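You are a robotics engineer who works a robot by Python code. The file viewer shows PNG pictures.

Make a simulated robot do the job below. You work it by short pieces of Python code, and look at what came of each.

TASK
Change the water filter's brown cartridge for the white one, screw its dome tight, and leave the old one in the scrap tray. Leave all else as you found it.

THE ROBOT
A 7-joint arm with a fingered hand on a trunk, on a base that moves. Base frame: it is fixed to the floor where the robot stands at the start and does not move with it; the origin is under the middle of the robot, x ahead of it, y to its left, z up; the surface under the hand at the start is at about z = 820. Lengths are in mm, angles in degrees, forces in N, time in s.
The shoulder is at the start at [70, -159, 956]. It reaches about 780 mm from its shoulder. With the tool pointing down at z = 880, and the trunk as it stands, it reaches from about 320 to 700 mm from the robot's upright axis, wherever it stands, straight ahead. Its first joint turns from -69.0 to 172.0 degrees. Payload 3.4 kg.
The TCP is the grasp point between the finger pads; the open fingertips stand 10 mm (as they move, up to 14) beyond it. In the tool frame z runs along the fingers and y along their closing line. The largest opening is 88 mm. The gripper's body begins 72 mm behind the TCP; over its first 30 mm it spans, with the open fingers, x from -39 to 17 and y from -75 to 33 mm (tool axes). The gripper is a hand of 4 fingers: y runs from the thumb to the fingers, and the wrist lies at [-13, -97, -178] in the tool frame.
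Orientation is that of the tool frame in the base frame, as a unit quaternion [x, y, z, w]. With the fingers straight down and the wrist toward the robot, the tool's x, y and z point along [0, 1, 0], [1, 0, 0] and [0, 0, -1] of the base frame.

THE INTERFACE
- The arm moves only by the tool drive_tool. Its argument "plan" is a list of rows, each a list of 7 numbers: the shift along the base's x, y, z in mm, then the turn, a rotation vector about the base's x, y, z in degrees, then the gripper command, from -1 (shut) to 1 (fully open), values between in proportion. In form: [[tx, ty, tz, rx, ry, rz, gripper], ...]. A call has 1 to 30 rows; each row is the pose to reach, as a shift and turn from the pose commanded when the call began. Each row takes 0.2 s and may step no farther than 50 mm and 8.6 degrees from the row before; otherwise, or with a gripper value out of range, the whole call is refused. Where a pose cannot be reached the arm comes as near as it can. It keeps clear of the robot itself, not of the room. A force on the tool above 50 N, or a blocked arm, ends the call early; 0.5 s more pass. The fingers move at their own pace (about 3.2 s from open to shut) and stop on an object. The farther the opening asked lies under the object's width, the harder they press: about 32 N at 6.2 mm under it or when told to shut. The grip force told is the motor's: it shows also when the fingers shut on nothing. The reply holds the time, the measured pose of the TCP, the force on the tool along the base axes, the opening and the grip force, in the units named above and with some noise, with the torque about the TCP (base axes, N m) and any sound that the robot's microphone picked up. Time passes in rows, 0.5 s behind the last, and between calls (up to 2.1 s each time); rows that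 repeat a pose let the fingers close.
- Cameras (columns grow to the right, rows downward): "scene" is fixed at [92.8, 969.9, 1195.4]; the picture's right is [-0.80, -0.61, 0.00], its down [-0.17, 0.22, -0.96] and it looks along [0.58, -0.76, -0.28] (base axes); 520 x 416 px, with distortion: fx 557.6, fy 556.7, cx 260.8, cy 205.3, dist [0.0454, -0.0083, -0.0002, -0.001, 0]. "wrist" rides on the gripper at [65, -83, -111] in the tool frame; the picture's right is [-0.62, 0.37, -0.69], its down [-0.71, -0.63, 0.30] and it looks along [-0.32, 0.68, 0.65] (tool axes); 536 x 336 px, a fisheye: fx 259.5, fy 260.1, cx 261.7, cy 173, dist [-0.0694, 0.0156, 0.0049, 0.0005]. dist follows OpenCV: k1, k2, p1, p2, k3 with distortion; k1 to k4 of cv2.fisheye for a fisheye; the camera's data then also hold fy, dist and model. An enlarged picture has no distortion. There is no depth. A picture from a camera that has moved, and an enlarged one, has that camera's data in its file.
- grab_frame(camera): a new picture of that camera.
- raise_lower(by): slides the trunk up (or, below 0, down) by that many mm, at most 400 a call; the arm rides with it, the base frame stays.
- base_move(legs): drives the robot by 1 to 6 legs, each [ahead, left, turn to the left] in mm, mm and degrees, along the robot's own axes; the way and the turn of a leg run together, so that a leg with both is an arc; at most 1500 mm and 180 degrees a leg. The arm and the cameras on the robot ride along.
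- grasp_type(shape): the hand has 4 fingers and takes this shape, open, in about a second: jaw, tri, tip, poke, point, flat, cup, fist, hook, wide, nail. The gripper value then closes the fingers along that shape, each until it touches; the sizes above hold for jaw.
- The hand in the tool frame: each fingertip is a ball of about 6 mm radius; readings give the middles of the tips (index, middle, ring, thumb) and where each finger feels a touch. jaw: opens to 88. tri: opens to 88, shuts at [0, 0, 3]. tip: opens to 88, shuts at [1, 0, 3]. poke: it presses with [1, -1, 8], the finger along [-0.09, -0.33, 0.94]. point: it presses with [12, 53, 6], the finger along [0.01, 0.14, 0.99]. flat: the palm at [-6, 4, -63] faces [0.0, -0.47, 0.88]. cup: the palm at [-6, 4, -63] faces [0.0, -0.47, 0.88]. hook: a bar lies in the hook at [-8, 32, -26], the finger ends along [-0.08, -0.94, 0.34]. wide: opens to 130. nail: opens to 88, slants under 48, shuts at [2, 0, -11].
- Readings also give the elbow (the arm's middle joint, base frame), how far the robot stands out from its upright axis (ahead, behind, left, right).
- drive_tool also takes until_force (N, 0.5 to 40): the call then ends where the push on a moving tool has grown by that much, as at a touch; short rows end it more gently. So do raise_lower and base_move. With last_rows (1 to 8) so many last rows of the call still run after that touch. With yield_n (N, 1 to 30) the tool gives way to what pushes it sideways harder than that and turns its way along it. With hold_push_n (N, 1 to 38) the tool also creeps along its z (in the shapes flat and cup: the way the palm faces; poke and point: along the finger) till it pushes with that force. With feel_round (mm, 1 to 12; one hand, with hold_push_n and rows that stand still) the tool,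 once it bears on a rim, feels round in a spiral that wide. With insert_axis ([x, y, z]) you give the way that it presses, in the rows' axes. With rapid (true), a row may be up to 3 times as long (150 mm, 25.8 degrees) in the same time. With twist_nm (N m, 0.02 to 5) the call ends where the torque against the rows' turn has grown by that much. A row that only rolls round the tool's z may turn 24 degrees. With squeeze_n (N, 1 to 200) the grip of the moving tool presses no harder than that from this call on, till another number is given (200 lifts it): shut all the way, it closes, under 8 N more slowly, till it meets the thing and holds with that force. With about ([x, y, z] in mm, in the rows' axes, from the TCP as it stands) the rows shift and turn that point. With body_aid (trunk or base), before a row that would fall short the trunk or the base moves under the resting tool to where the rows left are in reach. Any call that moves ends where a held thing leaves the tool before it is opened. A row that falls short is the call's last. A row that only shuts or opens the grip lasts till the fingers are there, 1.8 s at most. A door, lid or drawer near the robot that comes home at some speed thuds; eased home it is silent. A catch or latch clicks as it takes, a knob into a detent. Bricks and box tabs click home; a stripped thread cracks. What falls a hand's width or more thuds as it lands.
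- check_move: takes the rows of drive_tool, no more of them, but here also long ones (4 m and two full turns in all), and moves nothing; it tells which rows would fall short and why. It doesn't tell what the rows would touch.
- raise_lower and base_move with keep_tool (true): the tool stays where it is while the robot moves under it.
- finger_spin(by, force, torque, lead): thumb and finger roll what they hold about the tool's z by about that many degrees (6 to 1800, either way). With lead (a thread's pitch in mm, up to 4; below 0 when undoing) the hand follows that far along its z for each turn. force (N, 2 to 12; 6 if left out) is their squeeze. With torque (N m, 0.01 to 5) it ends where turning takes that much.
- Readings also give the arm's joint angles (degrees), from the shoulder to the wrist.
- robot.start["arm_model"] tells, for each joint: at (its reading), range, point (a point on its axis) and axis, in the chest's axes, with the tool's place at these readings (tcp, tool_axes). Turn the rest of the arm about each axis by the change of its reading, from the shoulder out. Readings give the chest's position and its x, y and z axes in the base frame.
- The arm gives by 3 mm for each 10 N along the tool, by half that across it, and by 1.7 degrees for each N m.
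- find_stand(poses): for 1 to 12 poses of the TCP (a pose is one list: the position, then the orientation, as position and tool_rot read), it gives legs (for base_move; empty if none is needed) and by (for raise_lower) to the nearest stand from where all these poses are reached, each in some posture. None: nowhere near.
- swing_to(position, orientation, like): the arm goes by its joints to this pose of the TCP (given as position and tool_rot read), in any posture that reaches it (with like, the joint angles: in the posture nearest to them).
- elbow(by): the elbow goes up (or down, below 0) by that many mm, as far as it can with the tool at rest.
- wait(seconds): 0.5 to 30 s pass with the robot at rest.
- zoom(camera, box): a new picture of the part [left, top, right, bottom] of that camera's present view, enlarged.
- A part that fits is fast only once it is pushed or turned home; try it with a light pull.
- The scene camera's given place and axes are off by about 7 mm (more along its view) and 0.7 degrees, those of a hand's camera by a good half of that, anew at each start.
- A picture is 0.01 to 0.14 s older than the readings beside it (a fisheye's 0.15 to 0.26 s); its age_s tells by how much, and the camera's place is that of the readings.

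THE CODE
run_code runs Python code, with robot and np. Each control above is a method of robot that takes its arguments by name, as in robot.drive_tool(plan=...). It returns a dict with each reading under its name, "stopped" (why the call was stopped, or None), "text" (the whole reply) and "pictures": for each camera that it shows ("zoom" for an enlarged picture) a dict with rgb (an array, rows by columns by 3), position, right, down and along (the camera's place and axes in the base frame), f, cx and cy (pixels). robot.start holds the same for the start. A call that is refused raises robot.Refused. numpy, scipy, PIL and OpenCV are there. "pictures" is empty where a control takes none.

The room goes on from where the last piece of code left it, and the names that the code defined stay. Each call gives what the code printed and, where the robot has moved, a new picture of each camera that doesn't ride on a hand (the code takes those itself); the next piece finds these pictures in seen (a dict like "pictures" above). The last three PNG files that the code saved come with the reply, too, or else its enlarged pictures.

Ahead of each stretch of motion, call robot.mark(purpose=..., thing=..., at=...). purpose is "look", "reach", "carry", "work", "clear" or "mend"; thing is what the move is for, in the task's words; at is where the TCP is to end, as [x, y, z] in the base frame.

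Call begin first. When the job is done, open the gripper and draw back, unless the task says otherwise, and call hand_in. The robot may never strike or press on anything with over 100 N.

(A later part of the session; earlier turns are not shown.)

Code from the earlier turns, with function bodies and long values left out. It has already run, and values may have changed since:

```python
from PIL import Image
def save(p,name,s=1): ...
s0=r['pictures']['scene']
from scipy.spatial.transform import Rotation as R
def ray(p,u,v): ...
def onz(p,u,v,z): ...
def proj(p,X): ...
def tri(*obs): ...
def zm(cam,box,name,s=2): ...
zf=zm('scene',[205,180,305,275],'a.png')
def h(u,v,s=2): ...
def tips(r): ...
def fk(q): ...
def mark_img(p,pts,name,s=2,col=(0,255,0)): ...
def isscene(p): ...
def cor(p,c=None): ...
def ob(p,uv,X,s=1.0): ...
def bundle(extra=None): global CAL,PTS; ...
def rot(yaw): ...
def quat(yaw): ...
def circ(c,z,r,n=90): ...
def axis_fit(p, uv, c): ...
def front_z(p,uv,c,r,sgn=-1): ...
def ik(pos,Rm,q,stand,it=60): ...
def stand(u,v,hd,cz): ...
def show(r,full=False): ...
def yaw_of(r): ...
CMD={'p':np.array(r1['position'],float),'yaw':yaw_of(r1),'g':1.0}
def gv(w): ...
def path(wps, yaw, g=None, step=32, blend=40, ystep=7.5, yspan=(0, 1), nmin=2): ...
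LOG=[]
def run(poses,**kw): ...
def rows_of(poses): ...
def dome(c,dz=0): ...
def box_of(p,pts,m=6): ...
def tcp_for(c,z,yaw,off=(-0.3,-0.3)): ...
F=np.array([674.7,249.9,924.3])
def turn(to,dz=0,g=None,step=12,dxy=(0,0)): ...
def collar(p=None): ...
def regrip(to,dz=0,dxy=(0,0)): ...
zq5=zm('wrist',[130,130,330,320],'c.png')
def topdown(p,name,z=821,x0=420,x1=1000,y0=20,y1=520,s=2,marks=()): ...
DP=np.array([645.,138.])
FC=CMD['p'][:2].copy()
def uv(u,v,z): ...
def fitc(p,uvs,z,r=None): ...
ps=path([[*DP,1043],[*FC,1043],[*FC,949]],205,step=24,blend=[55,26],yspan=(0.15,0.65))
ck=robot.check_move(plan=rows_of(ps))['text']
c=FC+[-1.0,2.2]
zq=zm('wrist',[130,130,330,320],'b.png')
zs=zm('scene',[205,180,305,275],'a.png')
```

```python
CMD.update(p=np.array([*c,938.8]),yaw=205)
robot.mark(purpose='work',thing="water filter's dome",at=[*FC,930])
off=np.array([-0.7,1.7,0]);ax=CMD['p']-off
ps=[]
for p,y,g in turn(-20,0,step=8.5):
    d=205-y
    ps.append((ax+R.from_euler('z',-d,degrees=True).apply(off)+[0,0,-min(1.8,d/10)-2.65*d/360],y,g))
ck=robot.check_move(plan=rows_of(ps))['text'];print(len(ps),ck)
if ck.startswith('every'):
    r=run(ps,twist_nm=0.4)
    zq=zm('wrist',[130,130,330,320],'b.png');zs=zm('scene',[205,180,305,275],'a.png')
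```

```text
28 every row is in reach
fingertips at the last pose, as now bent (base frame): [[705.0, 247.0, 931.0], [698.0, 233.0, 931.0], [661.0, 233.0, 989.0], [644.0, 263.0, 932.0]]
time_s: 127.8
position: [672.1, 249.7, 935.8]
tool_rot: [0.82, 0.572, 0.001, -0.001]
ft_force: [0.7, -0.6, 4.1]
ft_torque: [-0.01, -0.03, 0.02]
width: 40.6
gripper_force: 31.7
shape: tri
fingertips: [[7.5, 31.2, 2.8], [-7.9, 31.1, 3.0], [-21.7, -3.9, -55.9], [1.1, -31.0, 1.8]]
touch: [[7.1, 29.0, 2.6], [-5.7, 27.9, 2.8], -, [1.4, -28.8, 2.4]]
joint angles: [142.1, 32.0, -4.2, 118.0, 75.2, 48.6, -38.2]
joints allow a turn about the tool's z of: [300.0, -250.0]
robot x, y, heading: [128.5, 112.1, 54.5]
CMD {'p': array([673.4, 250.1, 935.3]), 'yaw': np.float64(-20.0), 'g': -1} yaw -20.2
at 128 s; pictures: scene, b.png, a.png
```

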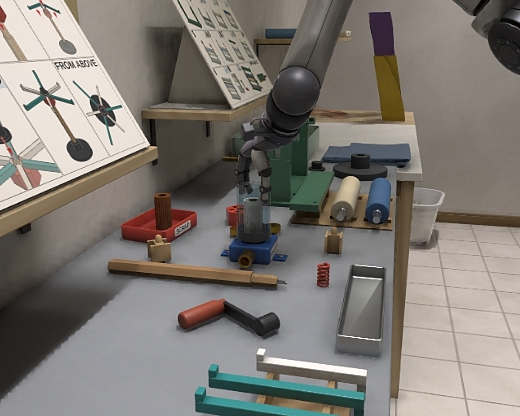

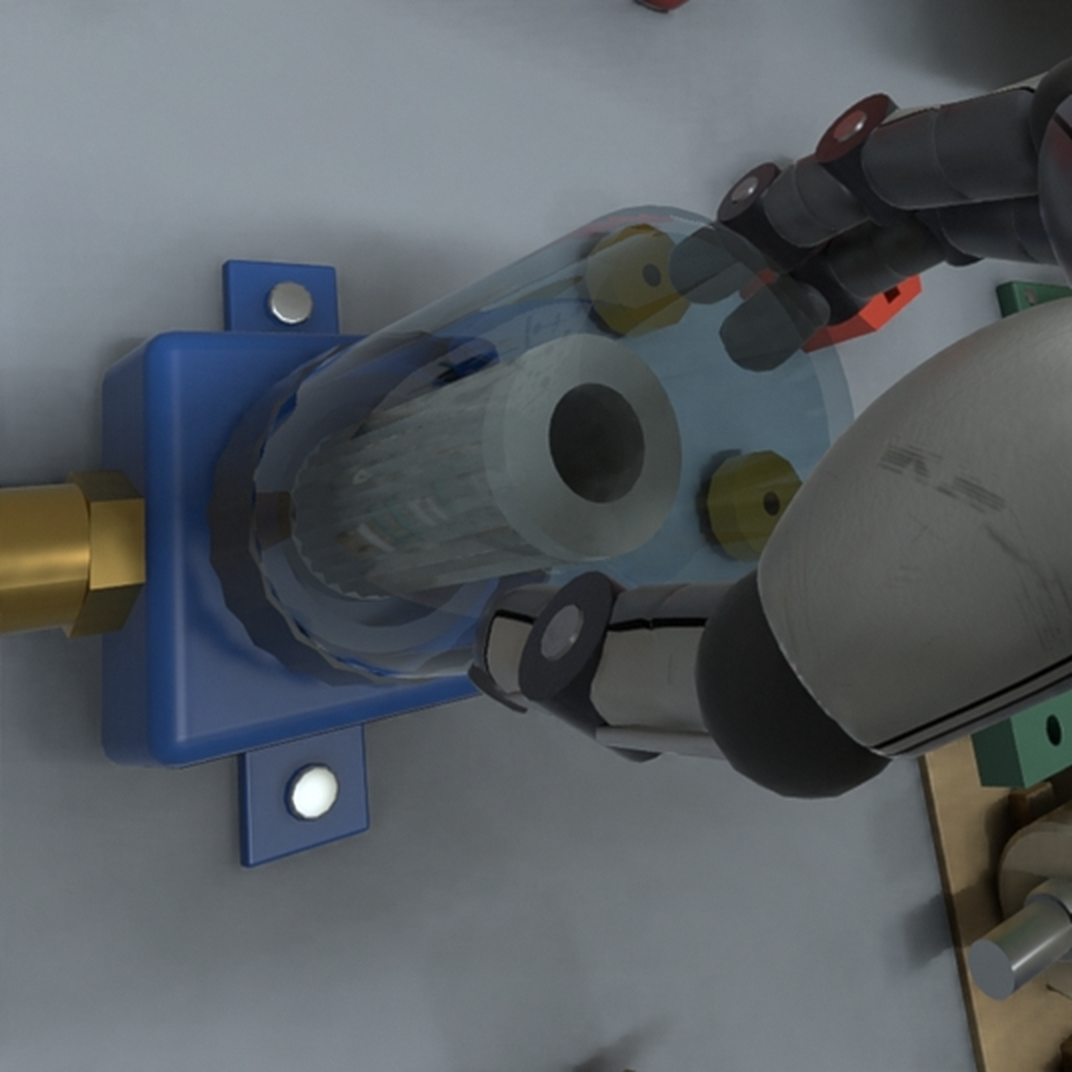

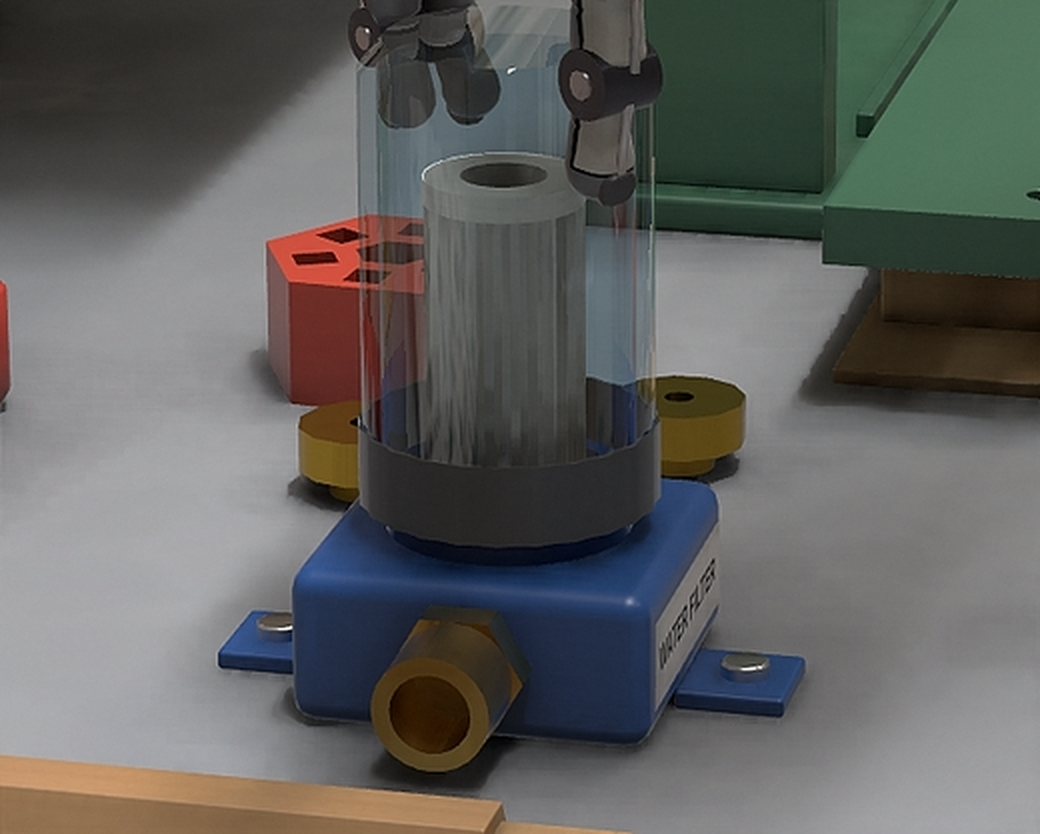

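```python
def okay(r): return (not r['stopped']) and np.linalg.norm(r['ft_force'])<9 and r['gripper_force']>25
for i,(dz,dxy) in enumerate([(1.5,(0.8,1.4)),(0,(0,0))]):
    ps=regrip(205,dz=dz,dxy=dxy)
    ck=robot.check_move(plan=rows_of(ps))['text']
    if not ck.startswith('every'): print(ck);break
    r=run(ps)
    if not okay(r): break
    r=run(turn(-20,-1.7,step=12),twist_nm=0.4)
    if not okay(r): break
zq=zm('wrist',[130,130,330,320],'b.png');zs=zm('scene',[205,180,305,275],'a.png')
```

```text
time_s: 134.4
position: [674.7, 252.7, 936.3]
tool_rot: [0.843, -0.538, -0.001, -0.002]
ft_force: [1.1, 1.3, 0.5]
ft_torque: [0.0, -0.02, -0.02]
width: 41.7
gripper_force: 32.3
shape: tri
fingertips: [[7.1, 32.1, 3.0], [-7.7, 30.7, 2.7], [-20.9, -5.5, -51.3], [-0.4, -31.0, 2.7]]
touch: [[8.5, 28.9, 3.3], [-6.9, 27.7, 3.5], -, [0.3, -26.9, 3.4]]
joint angles: [115.6, 45.2, 20.1, 65.8, -31.2, -90.6, -159.7]
joints allow a turn about the tool's z of: [360.0, -30.0]
robot x, y, heading: [128.6, 112.1, 54.5]
CMD {'p': array([674.2, 251.5, 936.8]), 'yaw': 205, 'g': -1} yaw -155.1
time_s: 139.0
position: [672.8, 251.4, 933.0]
tool_rot: [0.82, 0.573, -0.001, -0.002]
ft_force: [0.9, -2.8, -0.3]
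ft_torque: [0.02, 0.02, 0.08]
width: 39.9
gripper_force: 32.6
shape: tri
fingertips: [[7.5, 31.4, 3.4], [-7.7, 30.7, 2.7], [-20.9, -4.8, -55.4], [0.7, -30.8, 3.5]]
touch: [[7.1, 28.3, 3.0], [-6.3, 28.2, 3.5], -, [0.5, -28.2, 3.1]]
joint angles: [141.0, 25.4, -7.4, 117.6, 78.2, 42.2, -36.5]
joints allow a turn about the tool's z of: [300.0, -250.0]
robot x, y, heading: [128.5, 112.1, 54.5]
CMD {'p': array([674.2, 251.5, 935.1]), 'yaw': np.float64(-20.0), 'g': -1} yaw -20.1
time_s: 145.0
position: [675.5, 253.2, 934.3]
tool_rot: [0.844, -0.537, 0.001, -0.004]
ft_force: [3.5, 1.7, 0.5]
ft_torque: [0.06, -0.15, 0.06]
width: 47.4
gripper_force: 31.9
shape: tri
fingertips: [[5.3, 32.5, 4.9], [-9.2, 31.0, 2.9], [-21.2, -6.7, -51.8], [0.8, -29.9, 3.2]]
touch: [[6.0, 29.8, 5.1], [-7.6, 29.2, 2.4], -, [1.4, -27.0, 2.8]]
joint angles: [115.1, 46.2, 22.1, 66.1, -33.1, -90.9, -158.9]
joints allow a turn about the tool's z of: [360.0, -30.0]
robot x, y, heading: [128.6, 112.1, 54.5]
CMD {'p': array([674.2, 251.5, 935.1]), 'yaw': 205, 'g': -1} yaw -154.9
time_s: 149.6
position: [670.8, 251.8, 931.3]
tool_rot: [0.818, 0.575, -0.004, 0.0]
ft_force: [-2.1, -2.6, 0.1]
ft_torque: [0.01, 0.12, 0.06]
width: 46.4
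gripper_force: 32.4
shape: tri
fingertips: [[6.5, 33.9, 5.4], [-8.5, 32.0, 3.0], [-21.4, -2.9, -55.5], [1.5, -29.2, 1.7]]
touch: [[5.8, 30.3, 4.9], [-6.9, 29.5, 3.8], -, [2.3, -26.7, 2.1]]
joint angles: [139.3, 18.8, -10.5, 117.5, 80.8, 35.9, -34.6]
joints allow a turn about the tool's z of: [300.0, -250.0]
robot x, y, heading: [128.5, 112.1, 54.5]
CMD {'p': array([674.2, 251.5, 933.4]), 'yaw': np.float64(-20.0), 'g': -1} yaw -19.8
at 150 s; pictures: scene, b.png, a.png
```

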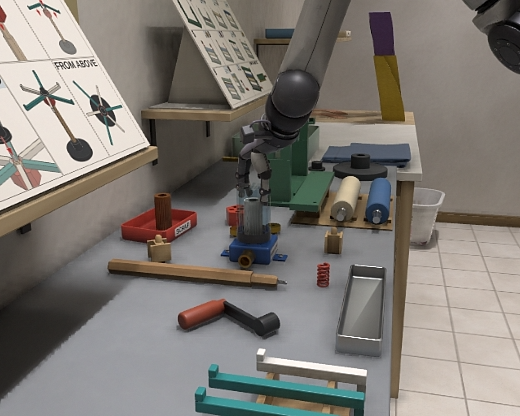

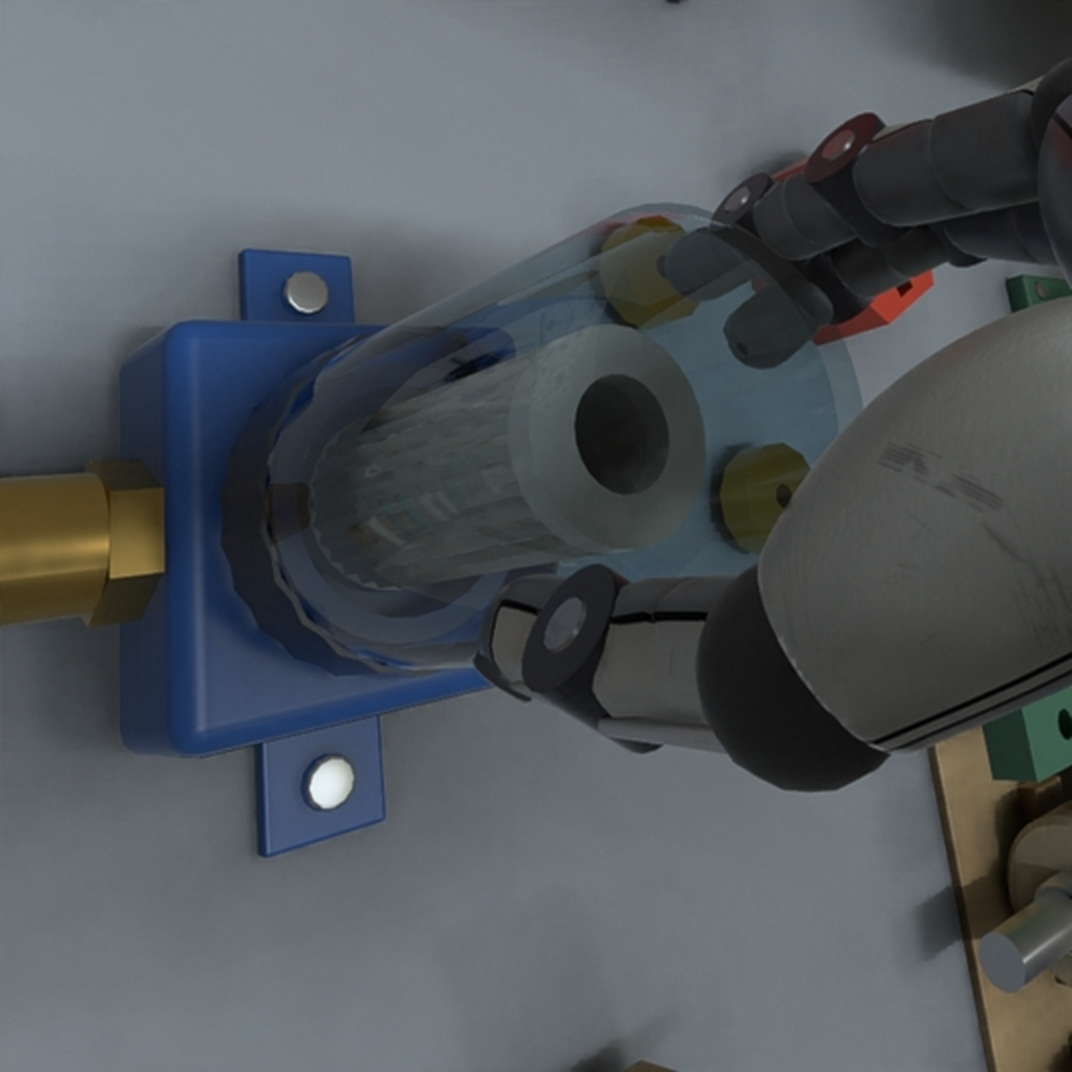

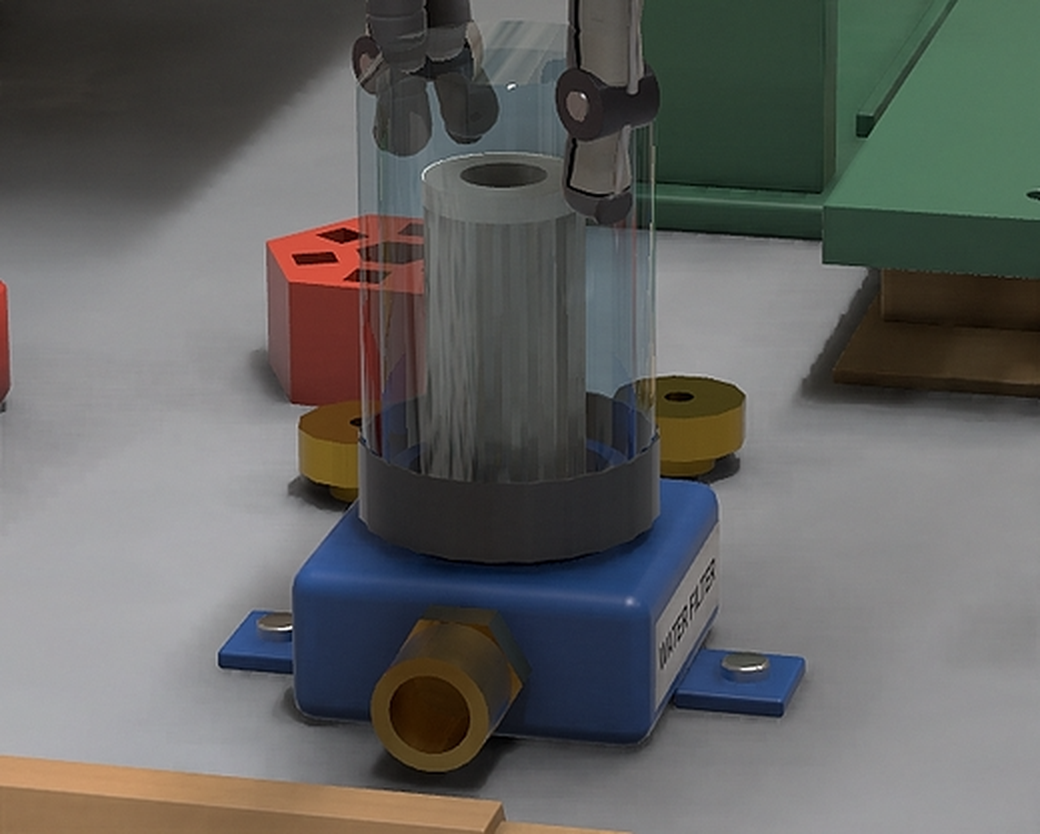

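```python
ps=regrip(205,dz=2)
ck=robot.check_move(plan=rows_of(ps))['text'];print(ck)
if ck.startswith('every'):
    r=run(ps)
    if okay(r): r=run(turn(-20,-1.7,step=12),twist_nm=0.4)
zq=zm('wrist',[130,130,330,320],'b.png');zs=zm('scene',[205,180,305,275],'a.png')
```

```text
every row is in reach
fingertips at the last pose, as now bent (base frame): [[645.0, 232.0, 929.0], [641.0, 246.0, 931.0], [666.0, 274.0, 989.0], [700.0, 264.0, 932.0]]
time_s: 156.0
position: [674.7, 252.4, 933.6]
tool_rot: [0.843, -0.538, 0.0, 0.0]
ft_force: [0.1, 0.2, 0.1]
ft_torque: [0.0, 0.01, -0.03]
width: 41.0
gripper_force: 32.4
shape: tri
fingertips: [[8.8, 29.1, 3.9], [-7.4, 31.0, 3.5], [-20.5, -6.7, -51.9], [1.3, -31.7, 3.2]]
touch: [[7.5, 27.3, 3.7], [-6.3, 27.8, 3.4], -, [-0.6, -28.7, 3.0]]
joint angles: [114.4, 47.2, 24.1, 65.9, -34.5, -91.8, -158.0]
joints allow a turn about the tool's z of: [220.0, -30.0]
robot x, y, heading: [128.5, 112.1, 54.5]
CMD {'p': array([674.2, 251.5, 935.4]), 'yaw': 205, 'g': -1} yaw -155.1
time_s: 160.6
position: [673.4, 250.7, 933.5]
tool_rot: [0.819, 0.574, -0.001, 0.001]
ft_force: [1.6, -1.0, 0.3]
ft_torque: [-0.03, -0.01, 0.05]
width: 40.4
gripper_force: 32.2
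shape: tri
fingertips: [[7.0, 29.9, 3.2], [-7.7, 30.2, 3.4], [-21.7, -3.6, -55.5], [0.0, -31.4, 3.2]]
touch: [[6.1, 26.5, 2.7], [-8.3, 27.0, 2.9], -, [-0.3, -28.6, 3.1]]
joint angles: [135.9, 6.0, -17.3, 117.2, 86.1, 23.4, -31.2]
joints allow a turn about the tool's z of: [300.0, -250.0]
robot x, y, heading: [128.5, 112.1, 54.5]
CMD {'p': array([674.2, 251.5, 933.7]), 'yaw': np.float64(-20.0), 'g': -1} yaw -20.0
at 161 s; pictures: scene, b.png, a.png
```

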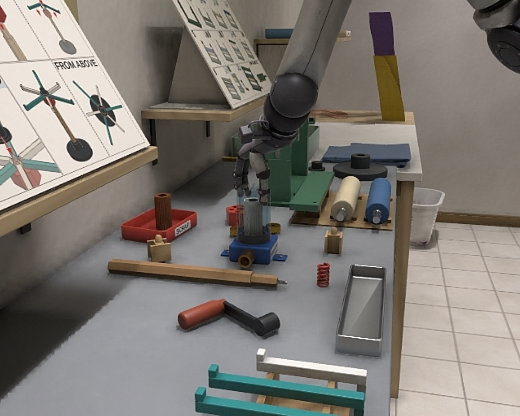

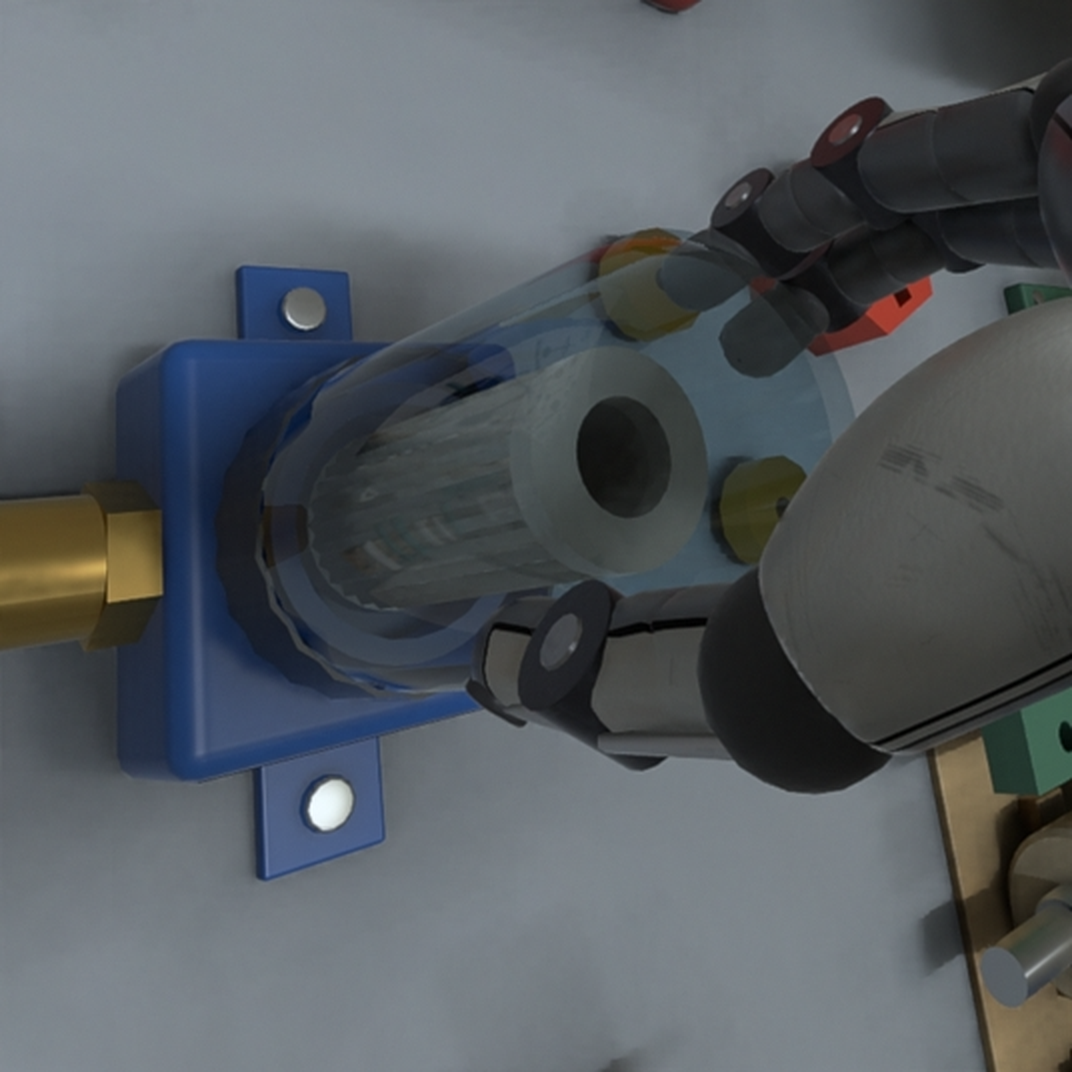

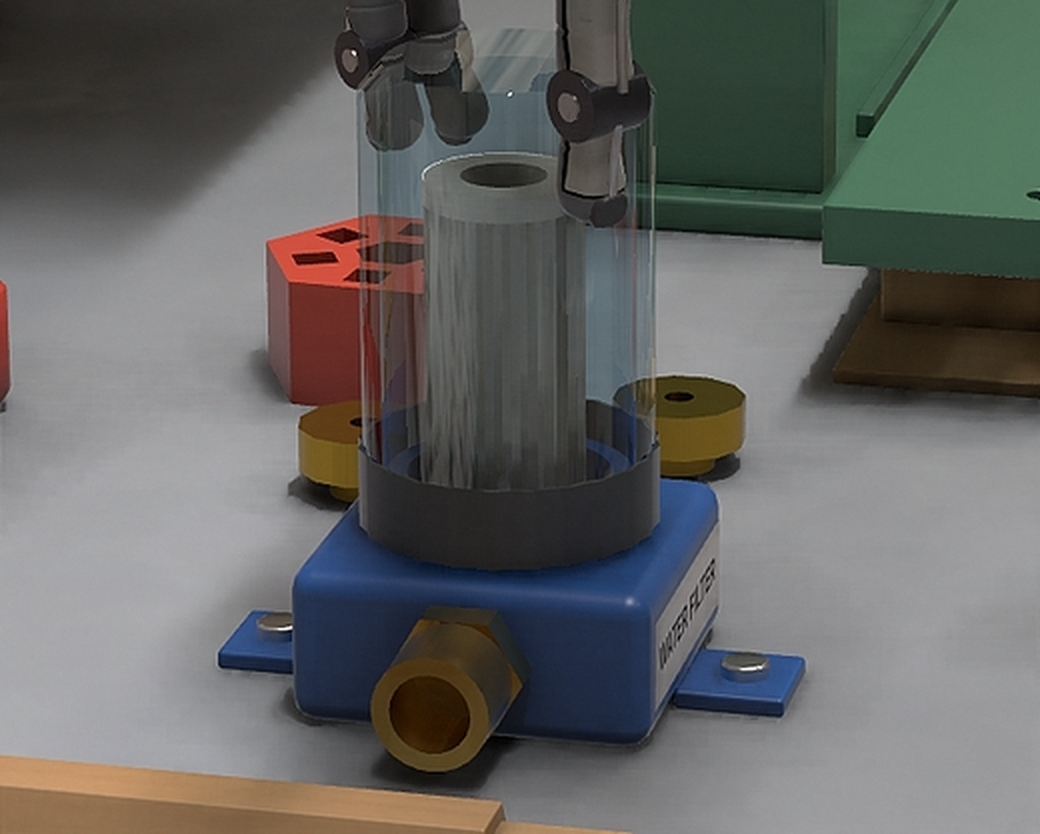

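```python
ps=regrip(205,dz=-0.7)
ck=robot.check_move(plan=rows_of(ps))['text'];print(ck)
if ck.startswith('every'):
    r=run(ps)
    if okay(r):
        zq_a=robot.zoom(camera='wrist',box=[160,180,250,280])['pictures']['zoom'];save(zq_a,'c.png',2)
        d=np.cumsum([6]+[12]*8+[10,8,6]+[5]*18)
        r=run([(CMD['p']+[0,0,-2.65*x/360],205-x,-1) for x in d],twist_nm=0.6)
zq=zm('wrist',[160,180,250,280],'b.png');zs=zm('scene',[205,180,305,275],'a.png')
```

```text
every row is in reach
fingertips at the last pose, as now bent (base frame): [[649.0, 233.0, 929.0], [642.0, 247.0, 929.0], [668.0, 273.0, 987.0], [702.0, 266.0, 929.0]]
time_s: 166.6
position: [673.0, 250.4, 933.1]
tool_rot: [0.844, -0.536, -0.001, 0.0]
ft_force: [2.3, 0.2, -0.7]
ft_torque: [0.03, -0.09, 0.01]
width: 41.3
gripper_force: 32.3
shape: tri
fingertips: [[7.9, 31.6, 3.5], [-7.9, 31.4, 3.3], [-20.9, -6.1, -50.5], [-0.1, -31.2, 3.1]]
touch: [[6.7, 27.9, 3.1], [-7.6, 28.2, 3.0], -, [1.0, -27.8, 3.3]]
joint angles: [113.4, 48.0, 26.1, 65.9, -36.2, -92.1, -157.5]
joints allow a turn about the tool's z of: [220.0, -30.0]
robot x, y, heading: [128.6, 112.1, 54.5]
CMD {'p': array([674.2, 251.5, 933. ]), 'yaw': 205, 'g': -1} yaw -154.8
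time_s: 172.5
position: [673.4, 253.6, 930.5]
tool_rot: [0.599, 0.801, 0.0, -0.003]
ft_force: [0.1, -0.4, -0.4]
ft_torque: [0.02, -0.04, 0.64]
width: 39.1
gripper_force: 32.2
shape: tri
fingertips: [[7.0, 31.3, 3.0], [-7.1, 31.6, 2.7], [-21.6, -3.0, -55.6], [-4.4, -31.2, 1.6]]
touch: [[7.1, 27.9, 2.2], [-4.9, 28.4, 2.3], -, [-3.6, -27.5, 2.0]]
joint angles: [144.6, 25.9, -19.0, 123.2, 26.6, 25.0, -23.7]
joints allow a turn about the tool's z of: [30.0, -220.0]
robot x, y, heading: [128.5, 112.0, 54.5]
stopped in row 26: the torque grew by the amount asked; the commanded pose is now the measured one
CMD {'p': array([673.4, 253.6, 930.5]), 'yaw': np.float64(16.421095136357124), 'g': -1} yaw 16.4
at 172 s; pictures: scene, c.png, b.png, a.png
```

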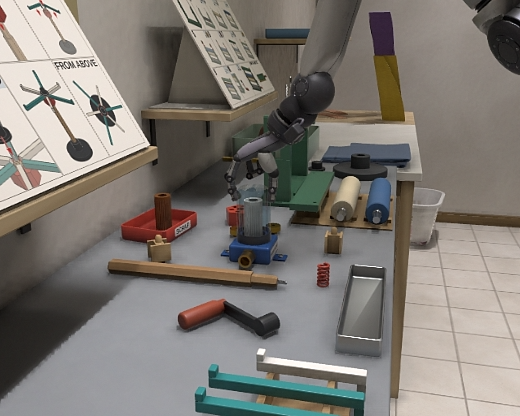

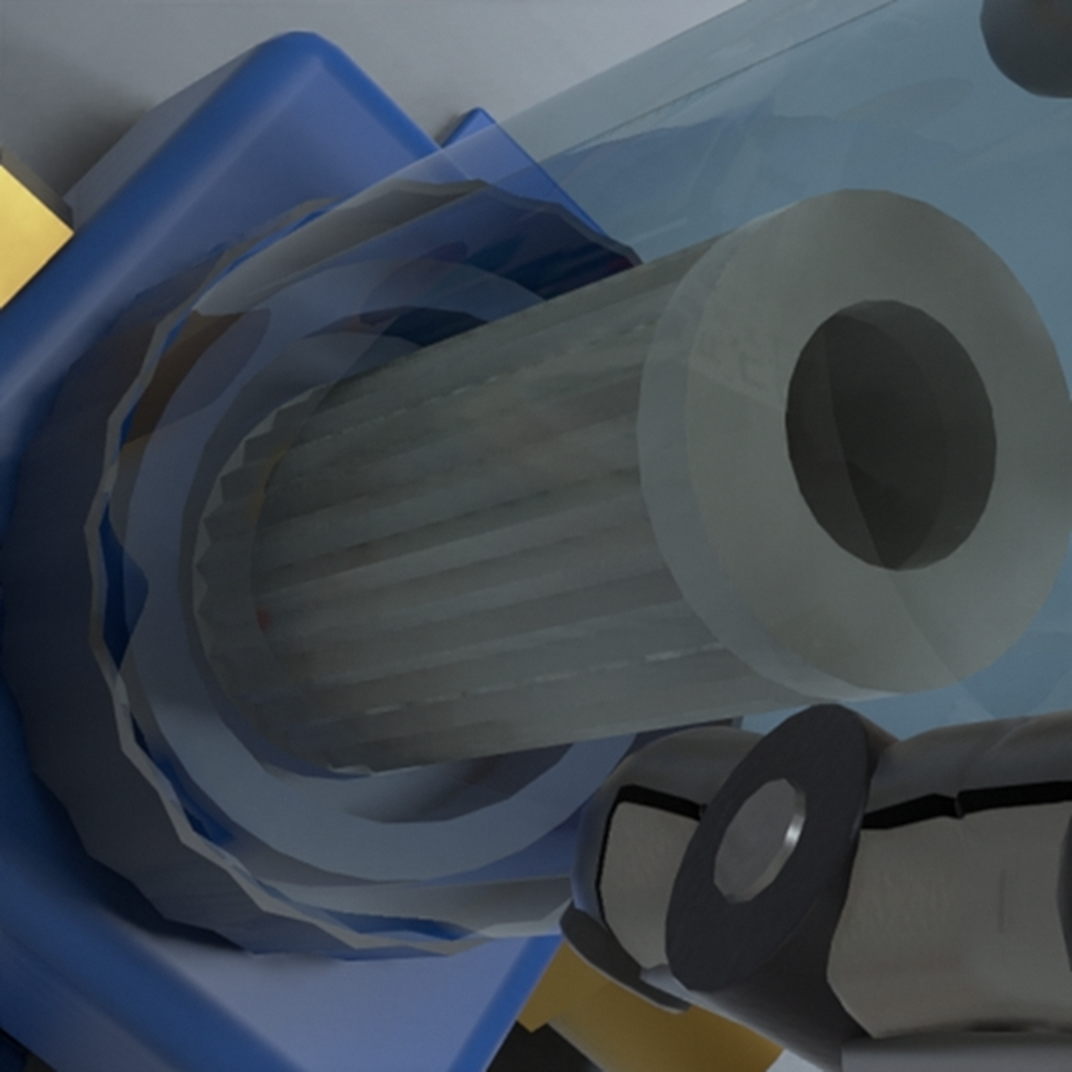

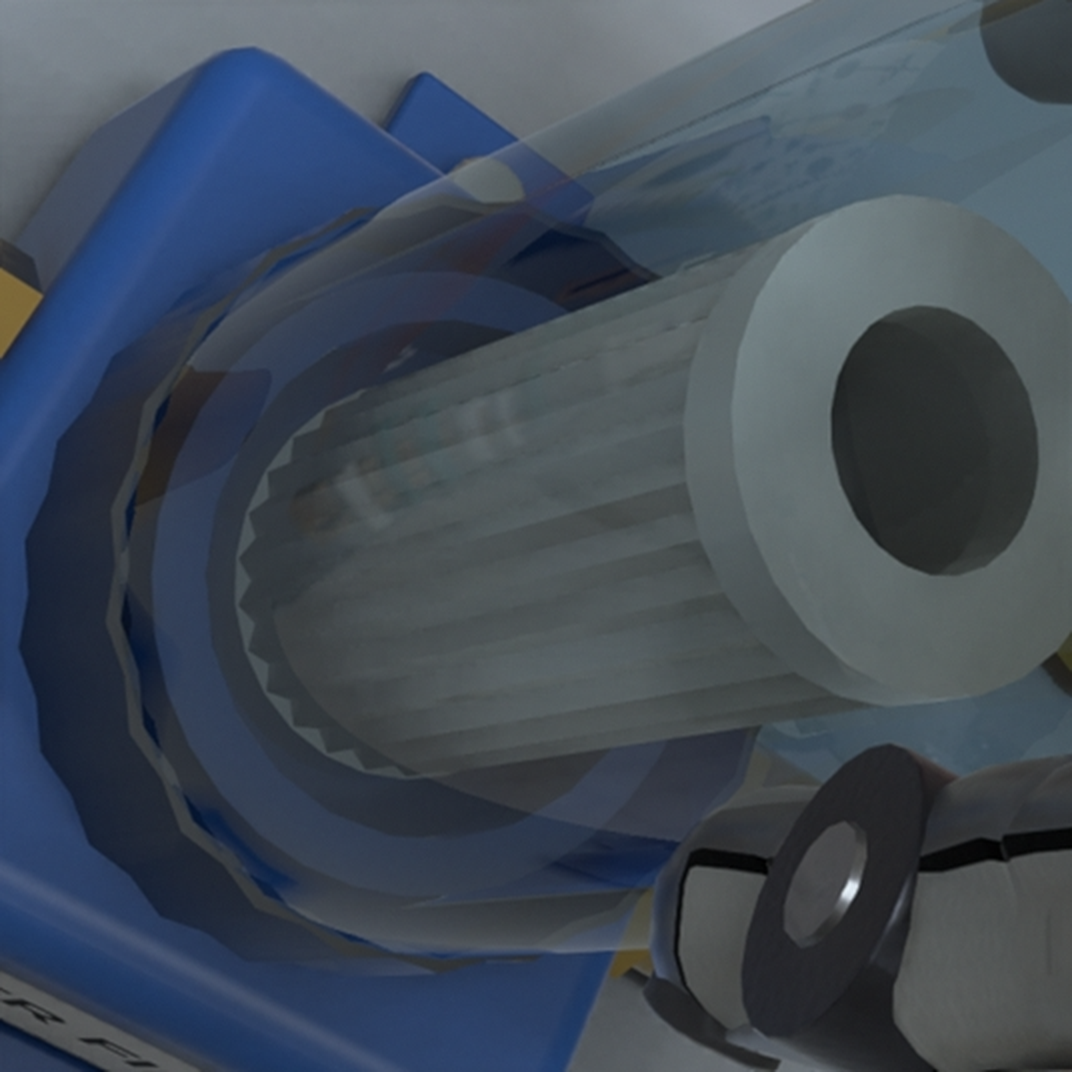

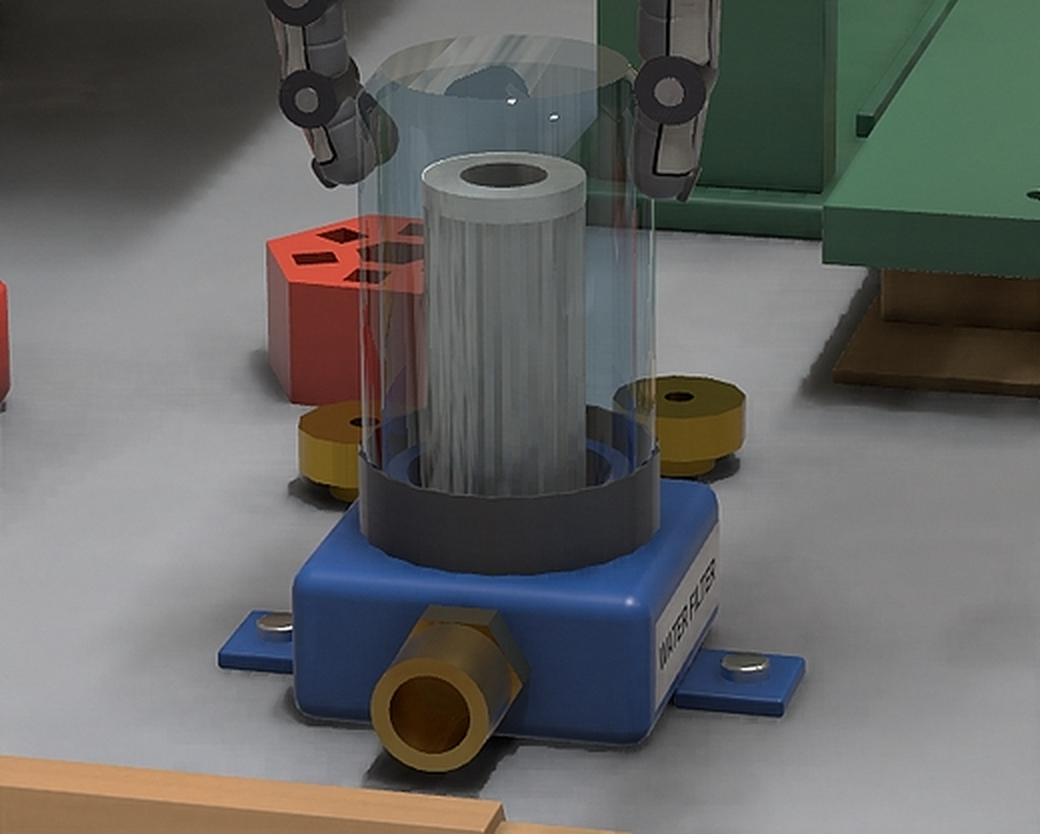

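```python
zq_b=zq;zc0=zm('scene',[230,222,280,250],'c.png')
y=CMD['yaw'];r=run([(CMD['p'].copy(),y-x,-1) for x in (2,4,6,8,10,12,14)],twist_nm=0.45)
zq=zm('wrist',[160,180,250,280],'b.png');zc1=zm('scene',[230,222,280,250],'a.png')
```

```text
time_s: 173.9
position: [673.2, 254.0, 930.4]
tool_rot: [0.625, 0.781, 0.002, -0.005]
ft_force: [0.1, -1.5, 0.0]
ft_torque: [-0.01, -0.01, 0.87]
width: 38.7
gripper_force: 31.5
shape: tri
fingertips: [[8.2, 29.5, 3.0], [-5.9, 33.1, 2.5], [-21.6, -3.0, -55.6], [-5.2, -31.7, 1.9]]
touch: [[8.0, 28.0, 2.6], [-5.1, 28.8, 3.0], -, [-4.9, -28.2, 1.8]]
joint angles: [143.7, 23.8, -18.5, 123.3, 30.3, 25.6, -21.7]
joints allow a turn about the tool's z of: [20.0, -220.0]
robot x, y, heading: [128.5, 112.1, 54.5]
stopped in row 4: the torque grew by the amount asked; the commanded pose is now the measured one
CMD {'p': array([673.2, 254. , 930.4]), 'yaw': np.float64(12.663414729354574), 'g': -1} yaw 12.7
at 174 s; pictures: scene, c.png, b.png, a.png
```

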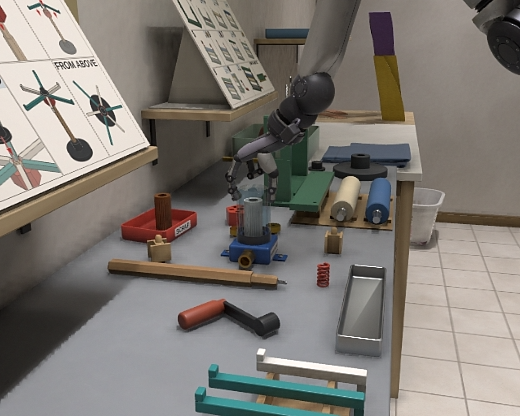

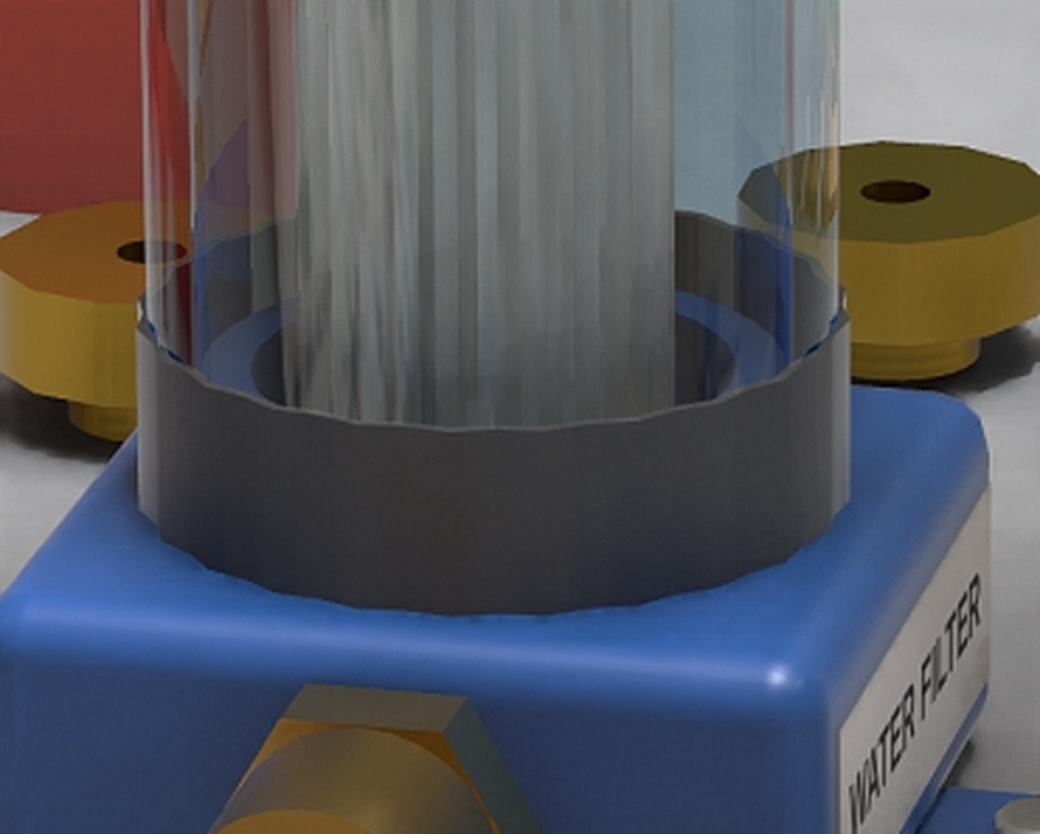

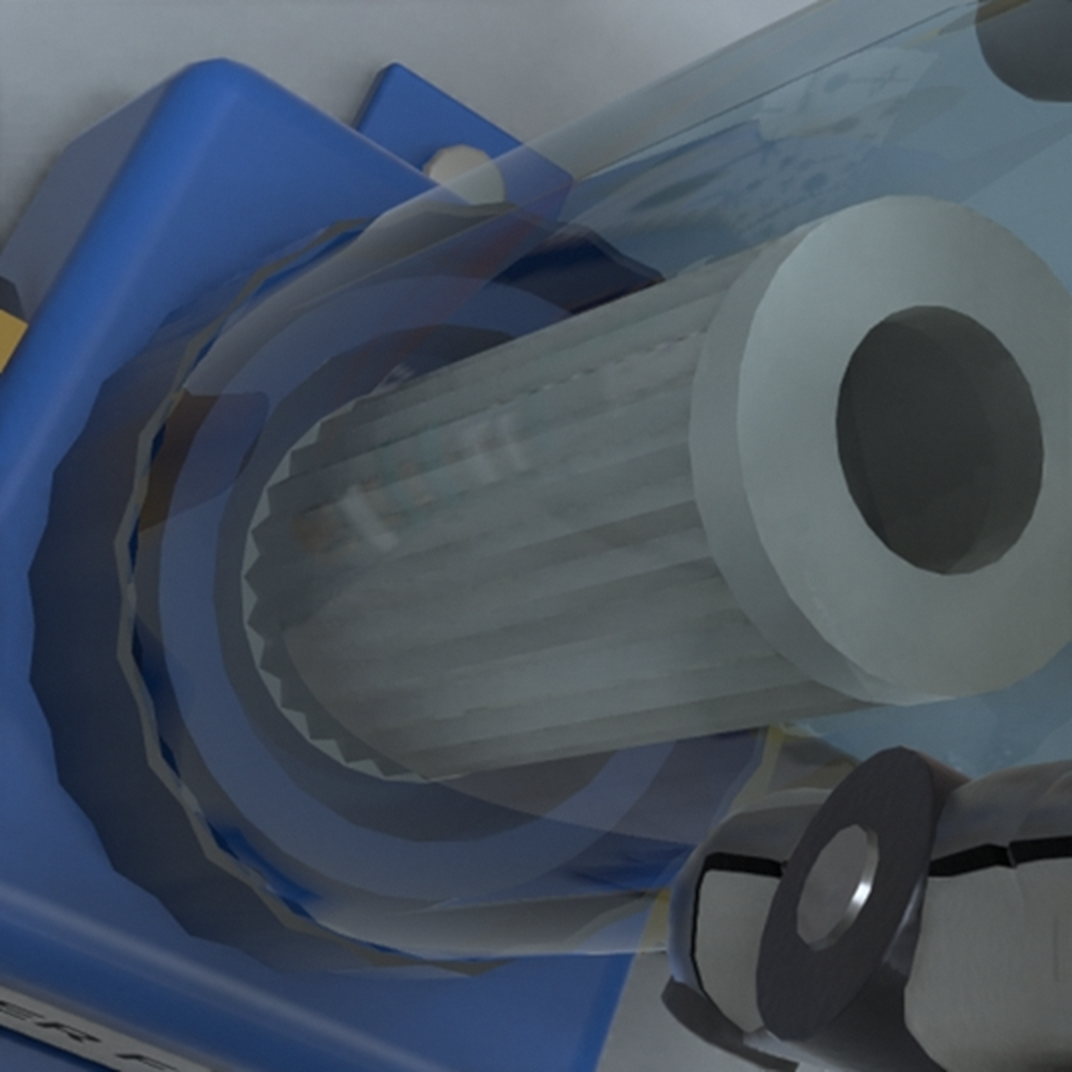

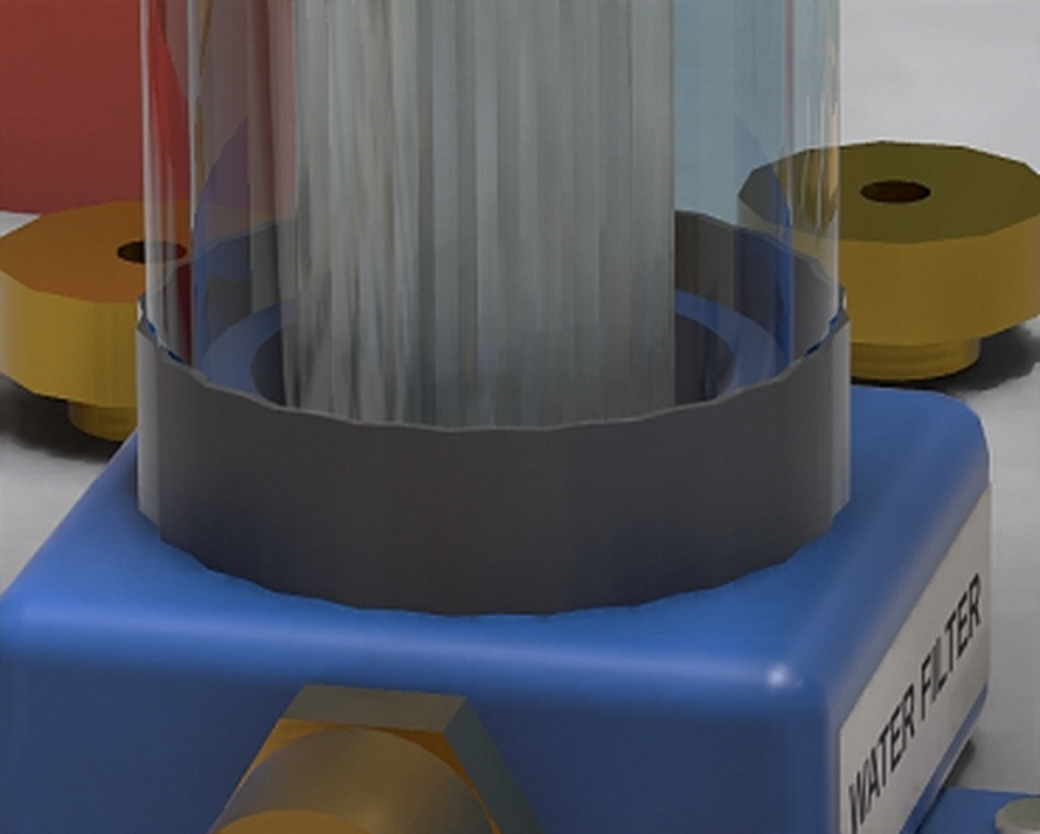

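```python
p0=CMD['p'].copy();y=CMD['yaw']
end=np.array([p0[0],p0[1],1060.])
robot.mark(purpose='clear',thing="water filter's dome",at=end.tolist())
ps=[(p0,y,1.)]+path([end],y,g=1.,step=26)
ck=robot.check_move(plan=rows_of(ps))['text'];print(ck)
if ck.startswith('every'): r=run(ps)
ze=zm('scene',[205,180,305,275],'a.png')
Image.fromarray(np.concatenate([zf['rgb'][:,130:390],ze['rgb'][:,130:390]],1)).resize((1040,834),Image.LANCZOS).save('a.png')
se=robot.grab_frame(camera='scene')['pictures']['scene']
Image.fromarray(np.concatenate([s0['rgb'],se['rgb']],1)).resize((1560,624),Image.LANCZOS).save('b.png')
we=robot.grab_frame(camera='wrist')['pictures']['wrist'];save(we,'c.png',2)
print([ (x['time_s'],l) for x in LOG for l in x['text'].split('\n') if any(w in l.lower() for w in('sound','heard','thud','click','crack'))])
```

```text
every row is in reach
fingertips at the last pose, as now bent (base frame): [[701.0, 268.0, 1057.0], [705.0, 254.0, 1057.0], [673.0, 232.0, 1115.0], [643.0, 243.0, 1058.0]]
time_s: 177.7
position: [670.9, 254.0, 1061.3]
tool_rot: [0.635, 0.772, 0.002, -0.004]
ft_force: [0.1, 0.6, -0.4]
ft_torque: [0.0, -0.05, 0.0]
width: 81.8
gripper_force: 0.1
shape: tri
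fingertips: [[7.5, 47.3, 3.0], [-6.4, 50.1, 4.2], [-20.6, -4.9, -46.6], [0.5, -51.7, 1.3]]
joint angles: [159.1, -2.1, -30.7, 125.3, 41.5, -2.5, -22.2]
joints allow a turn about the tool's z of: [10.0, -20.0]
robot x, y, heading: [128.5, 112.1, 54.5]
CMD {'p': array([ 673.2,  254. , 1060. ]), 'yaw': np.float64(12.663414729354574), 'g': 1.0} yaw 11.1
[]
at 181 s; pictures: scene, a.png, b.png, c.png
```

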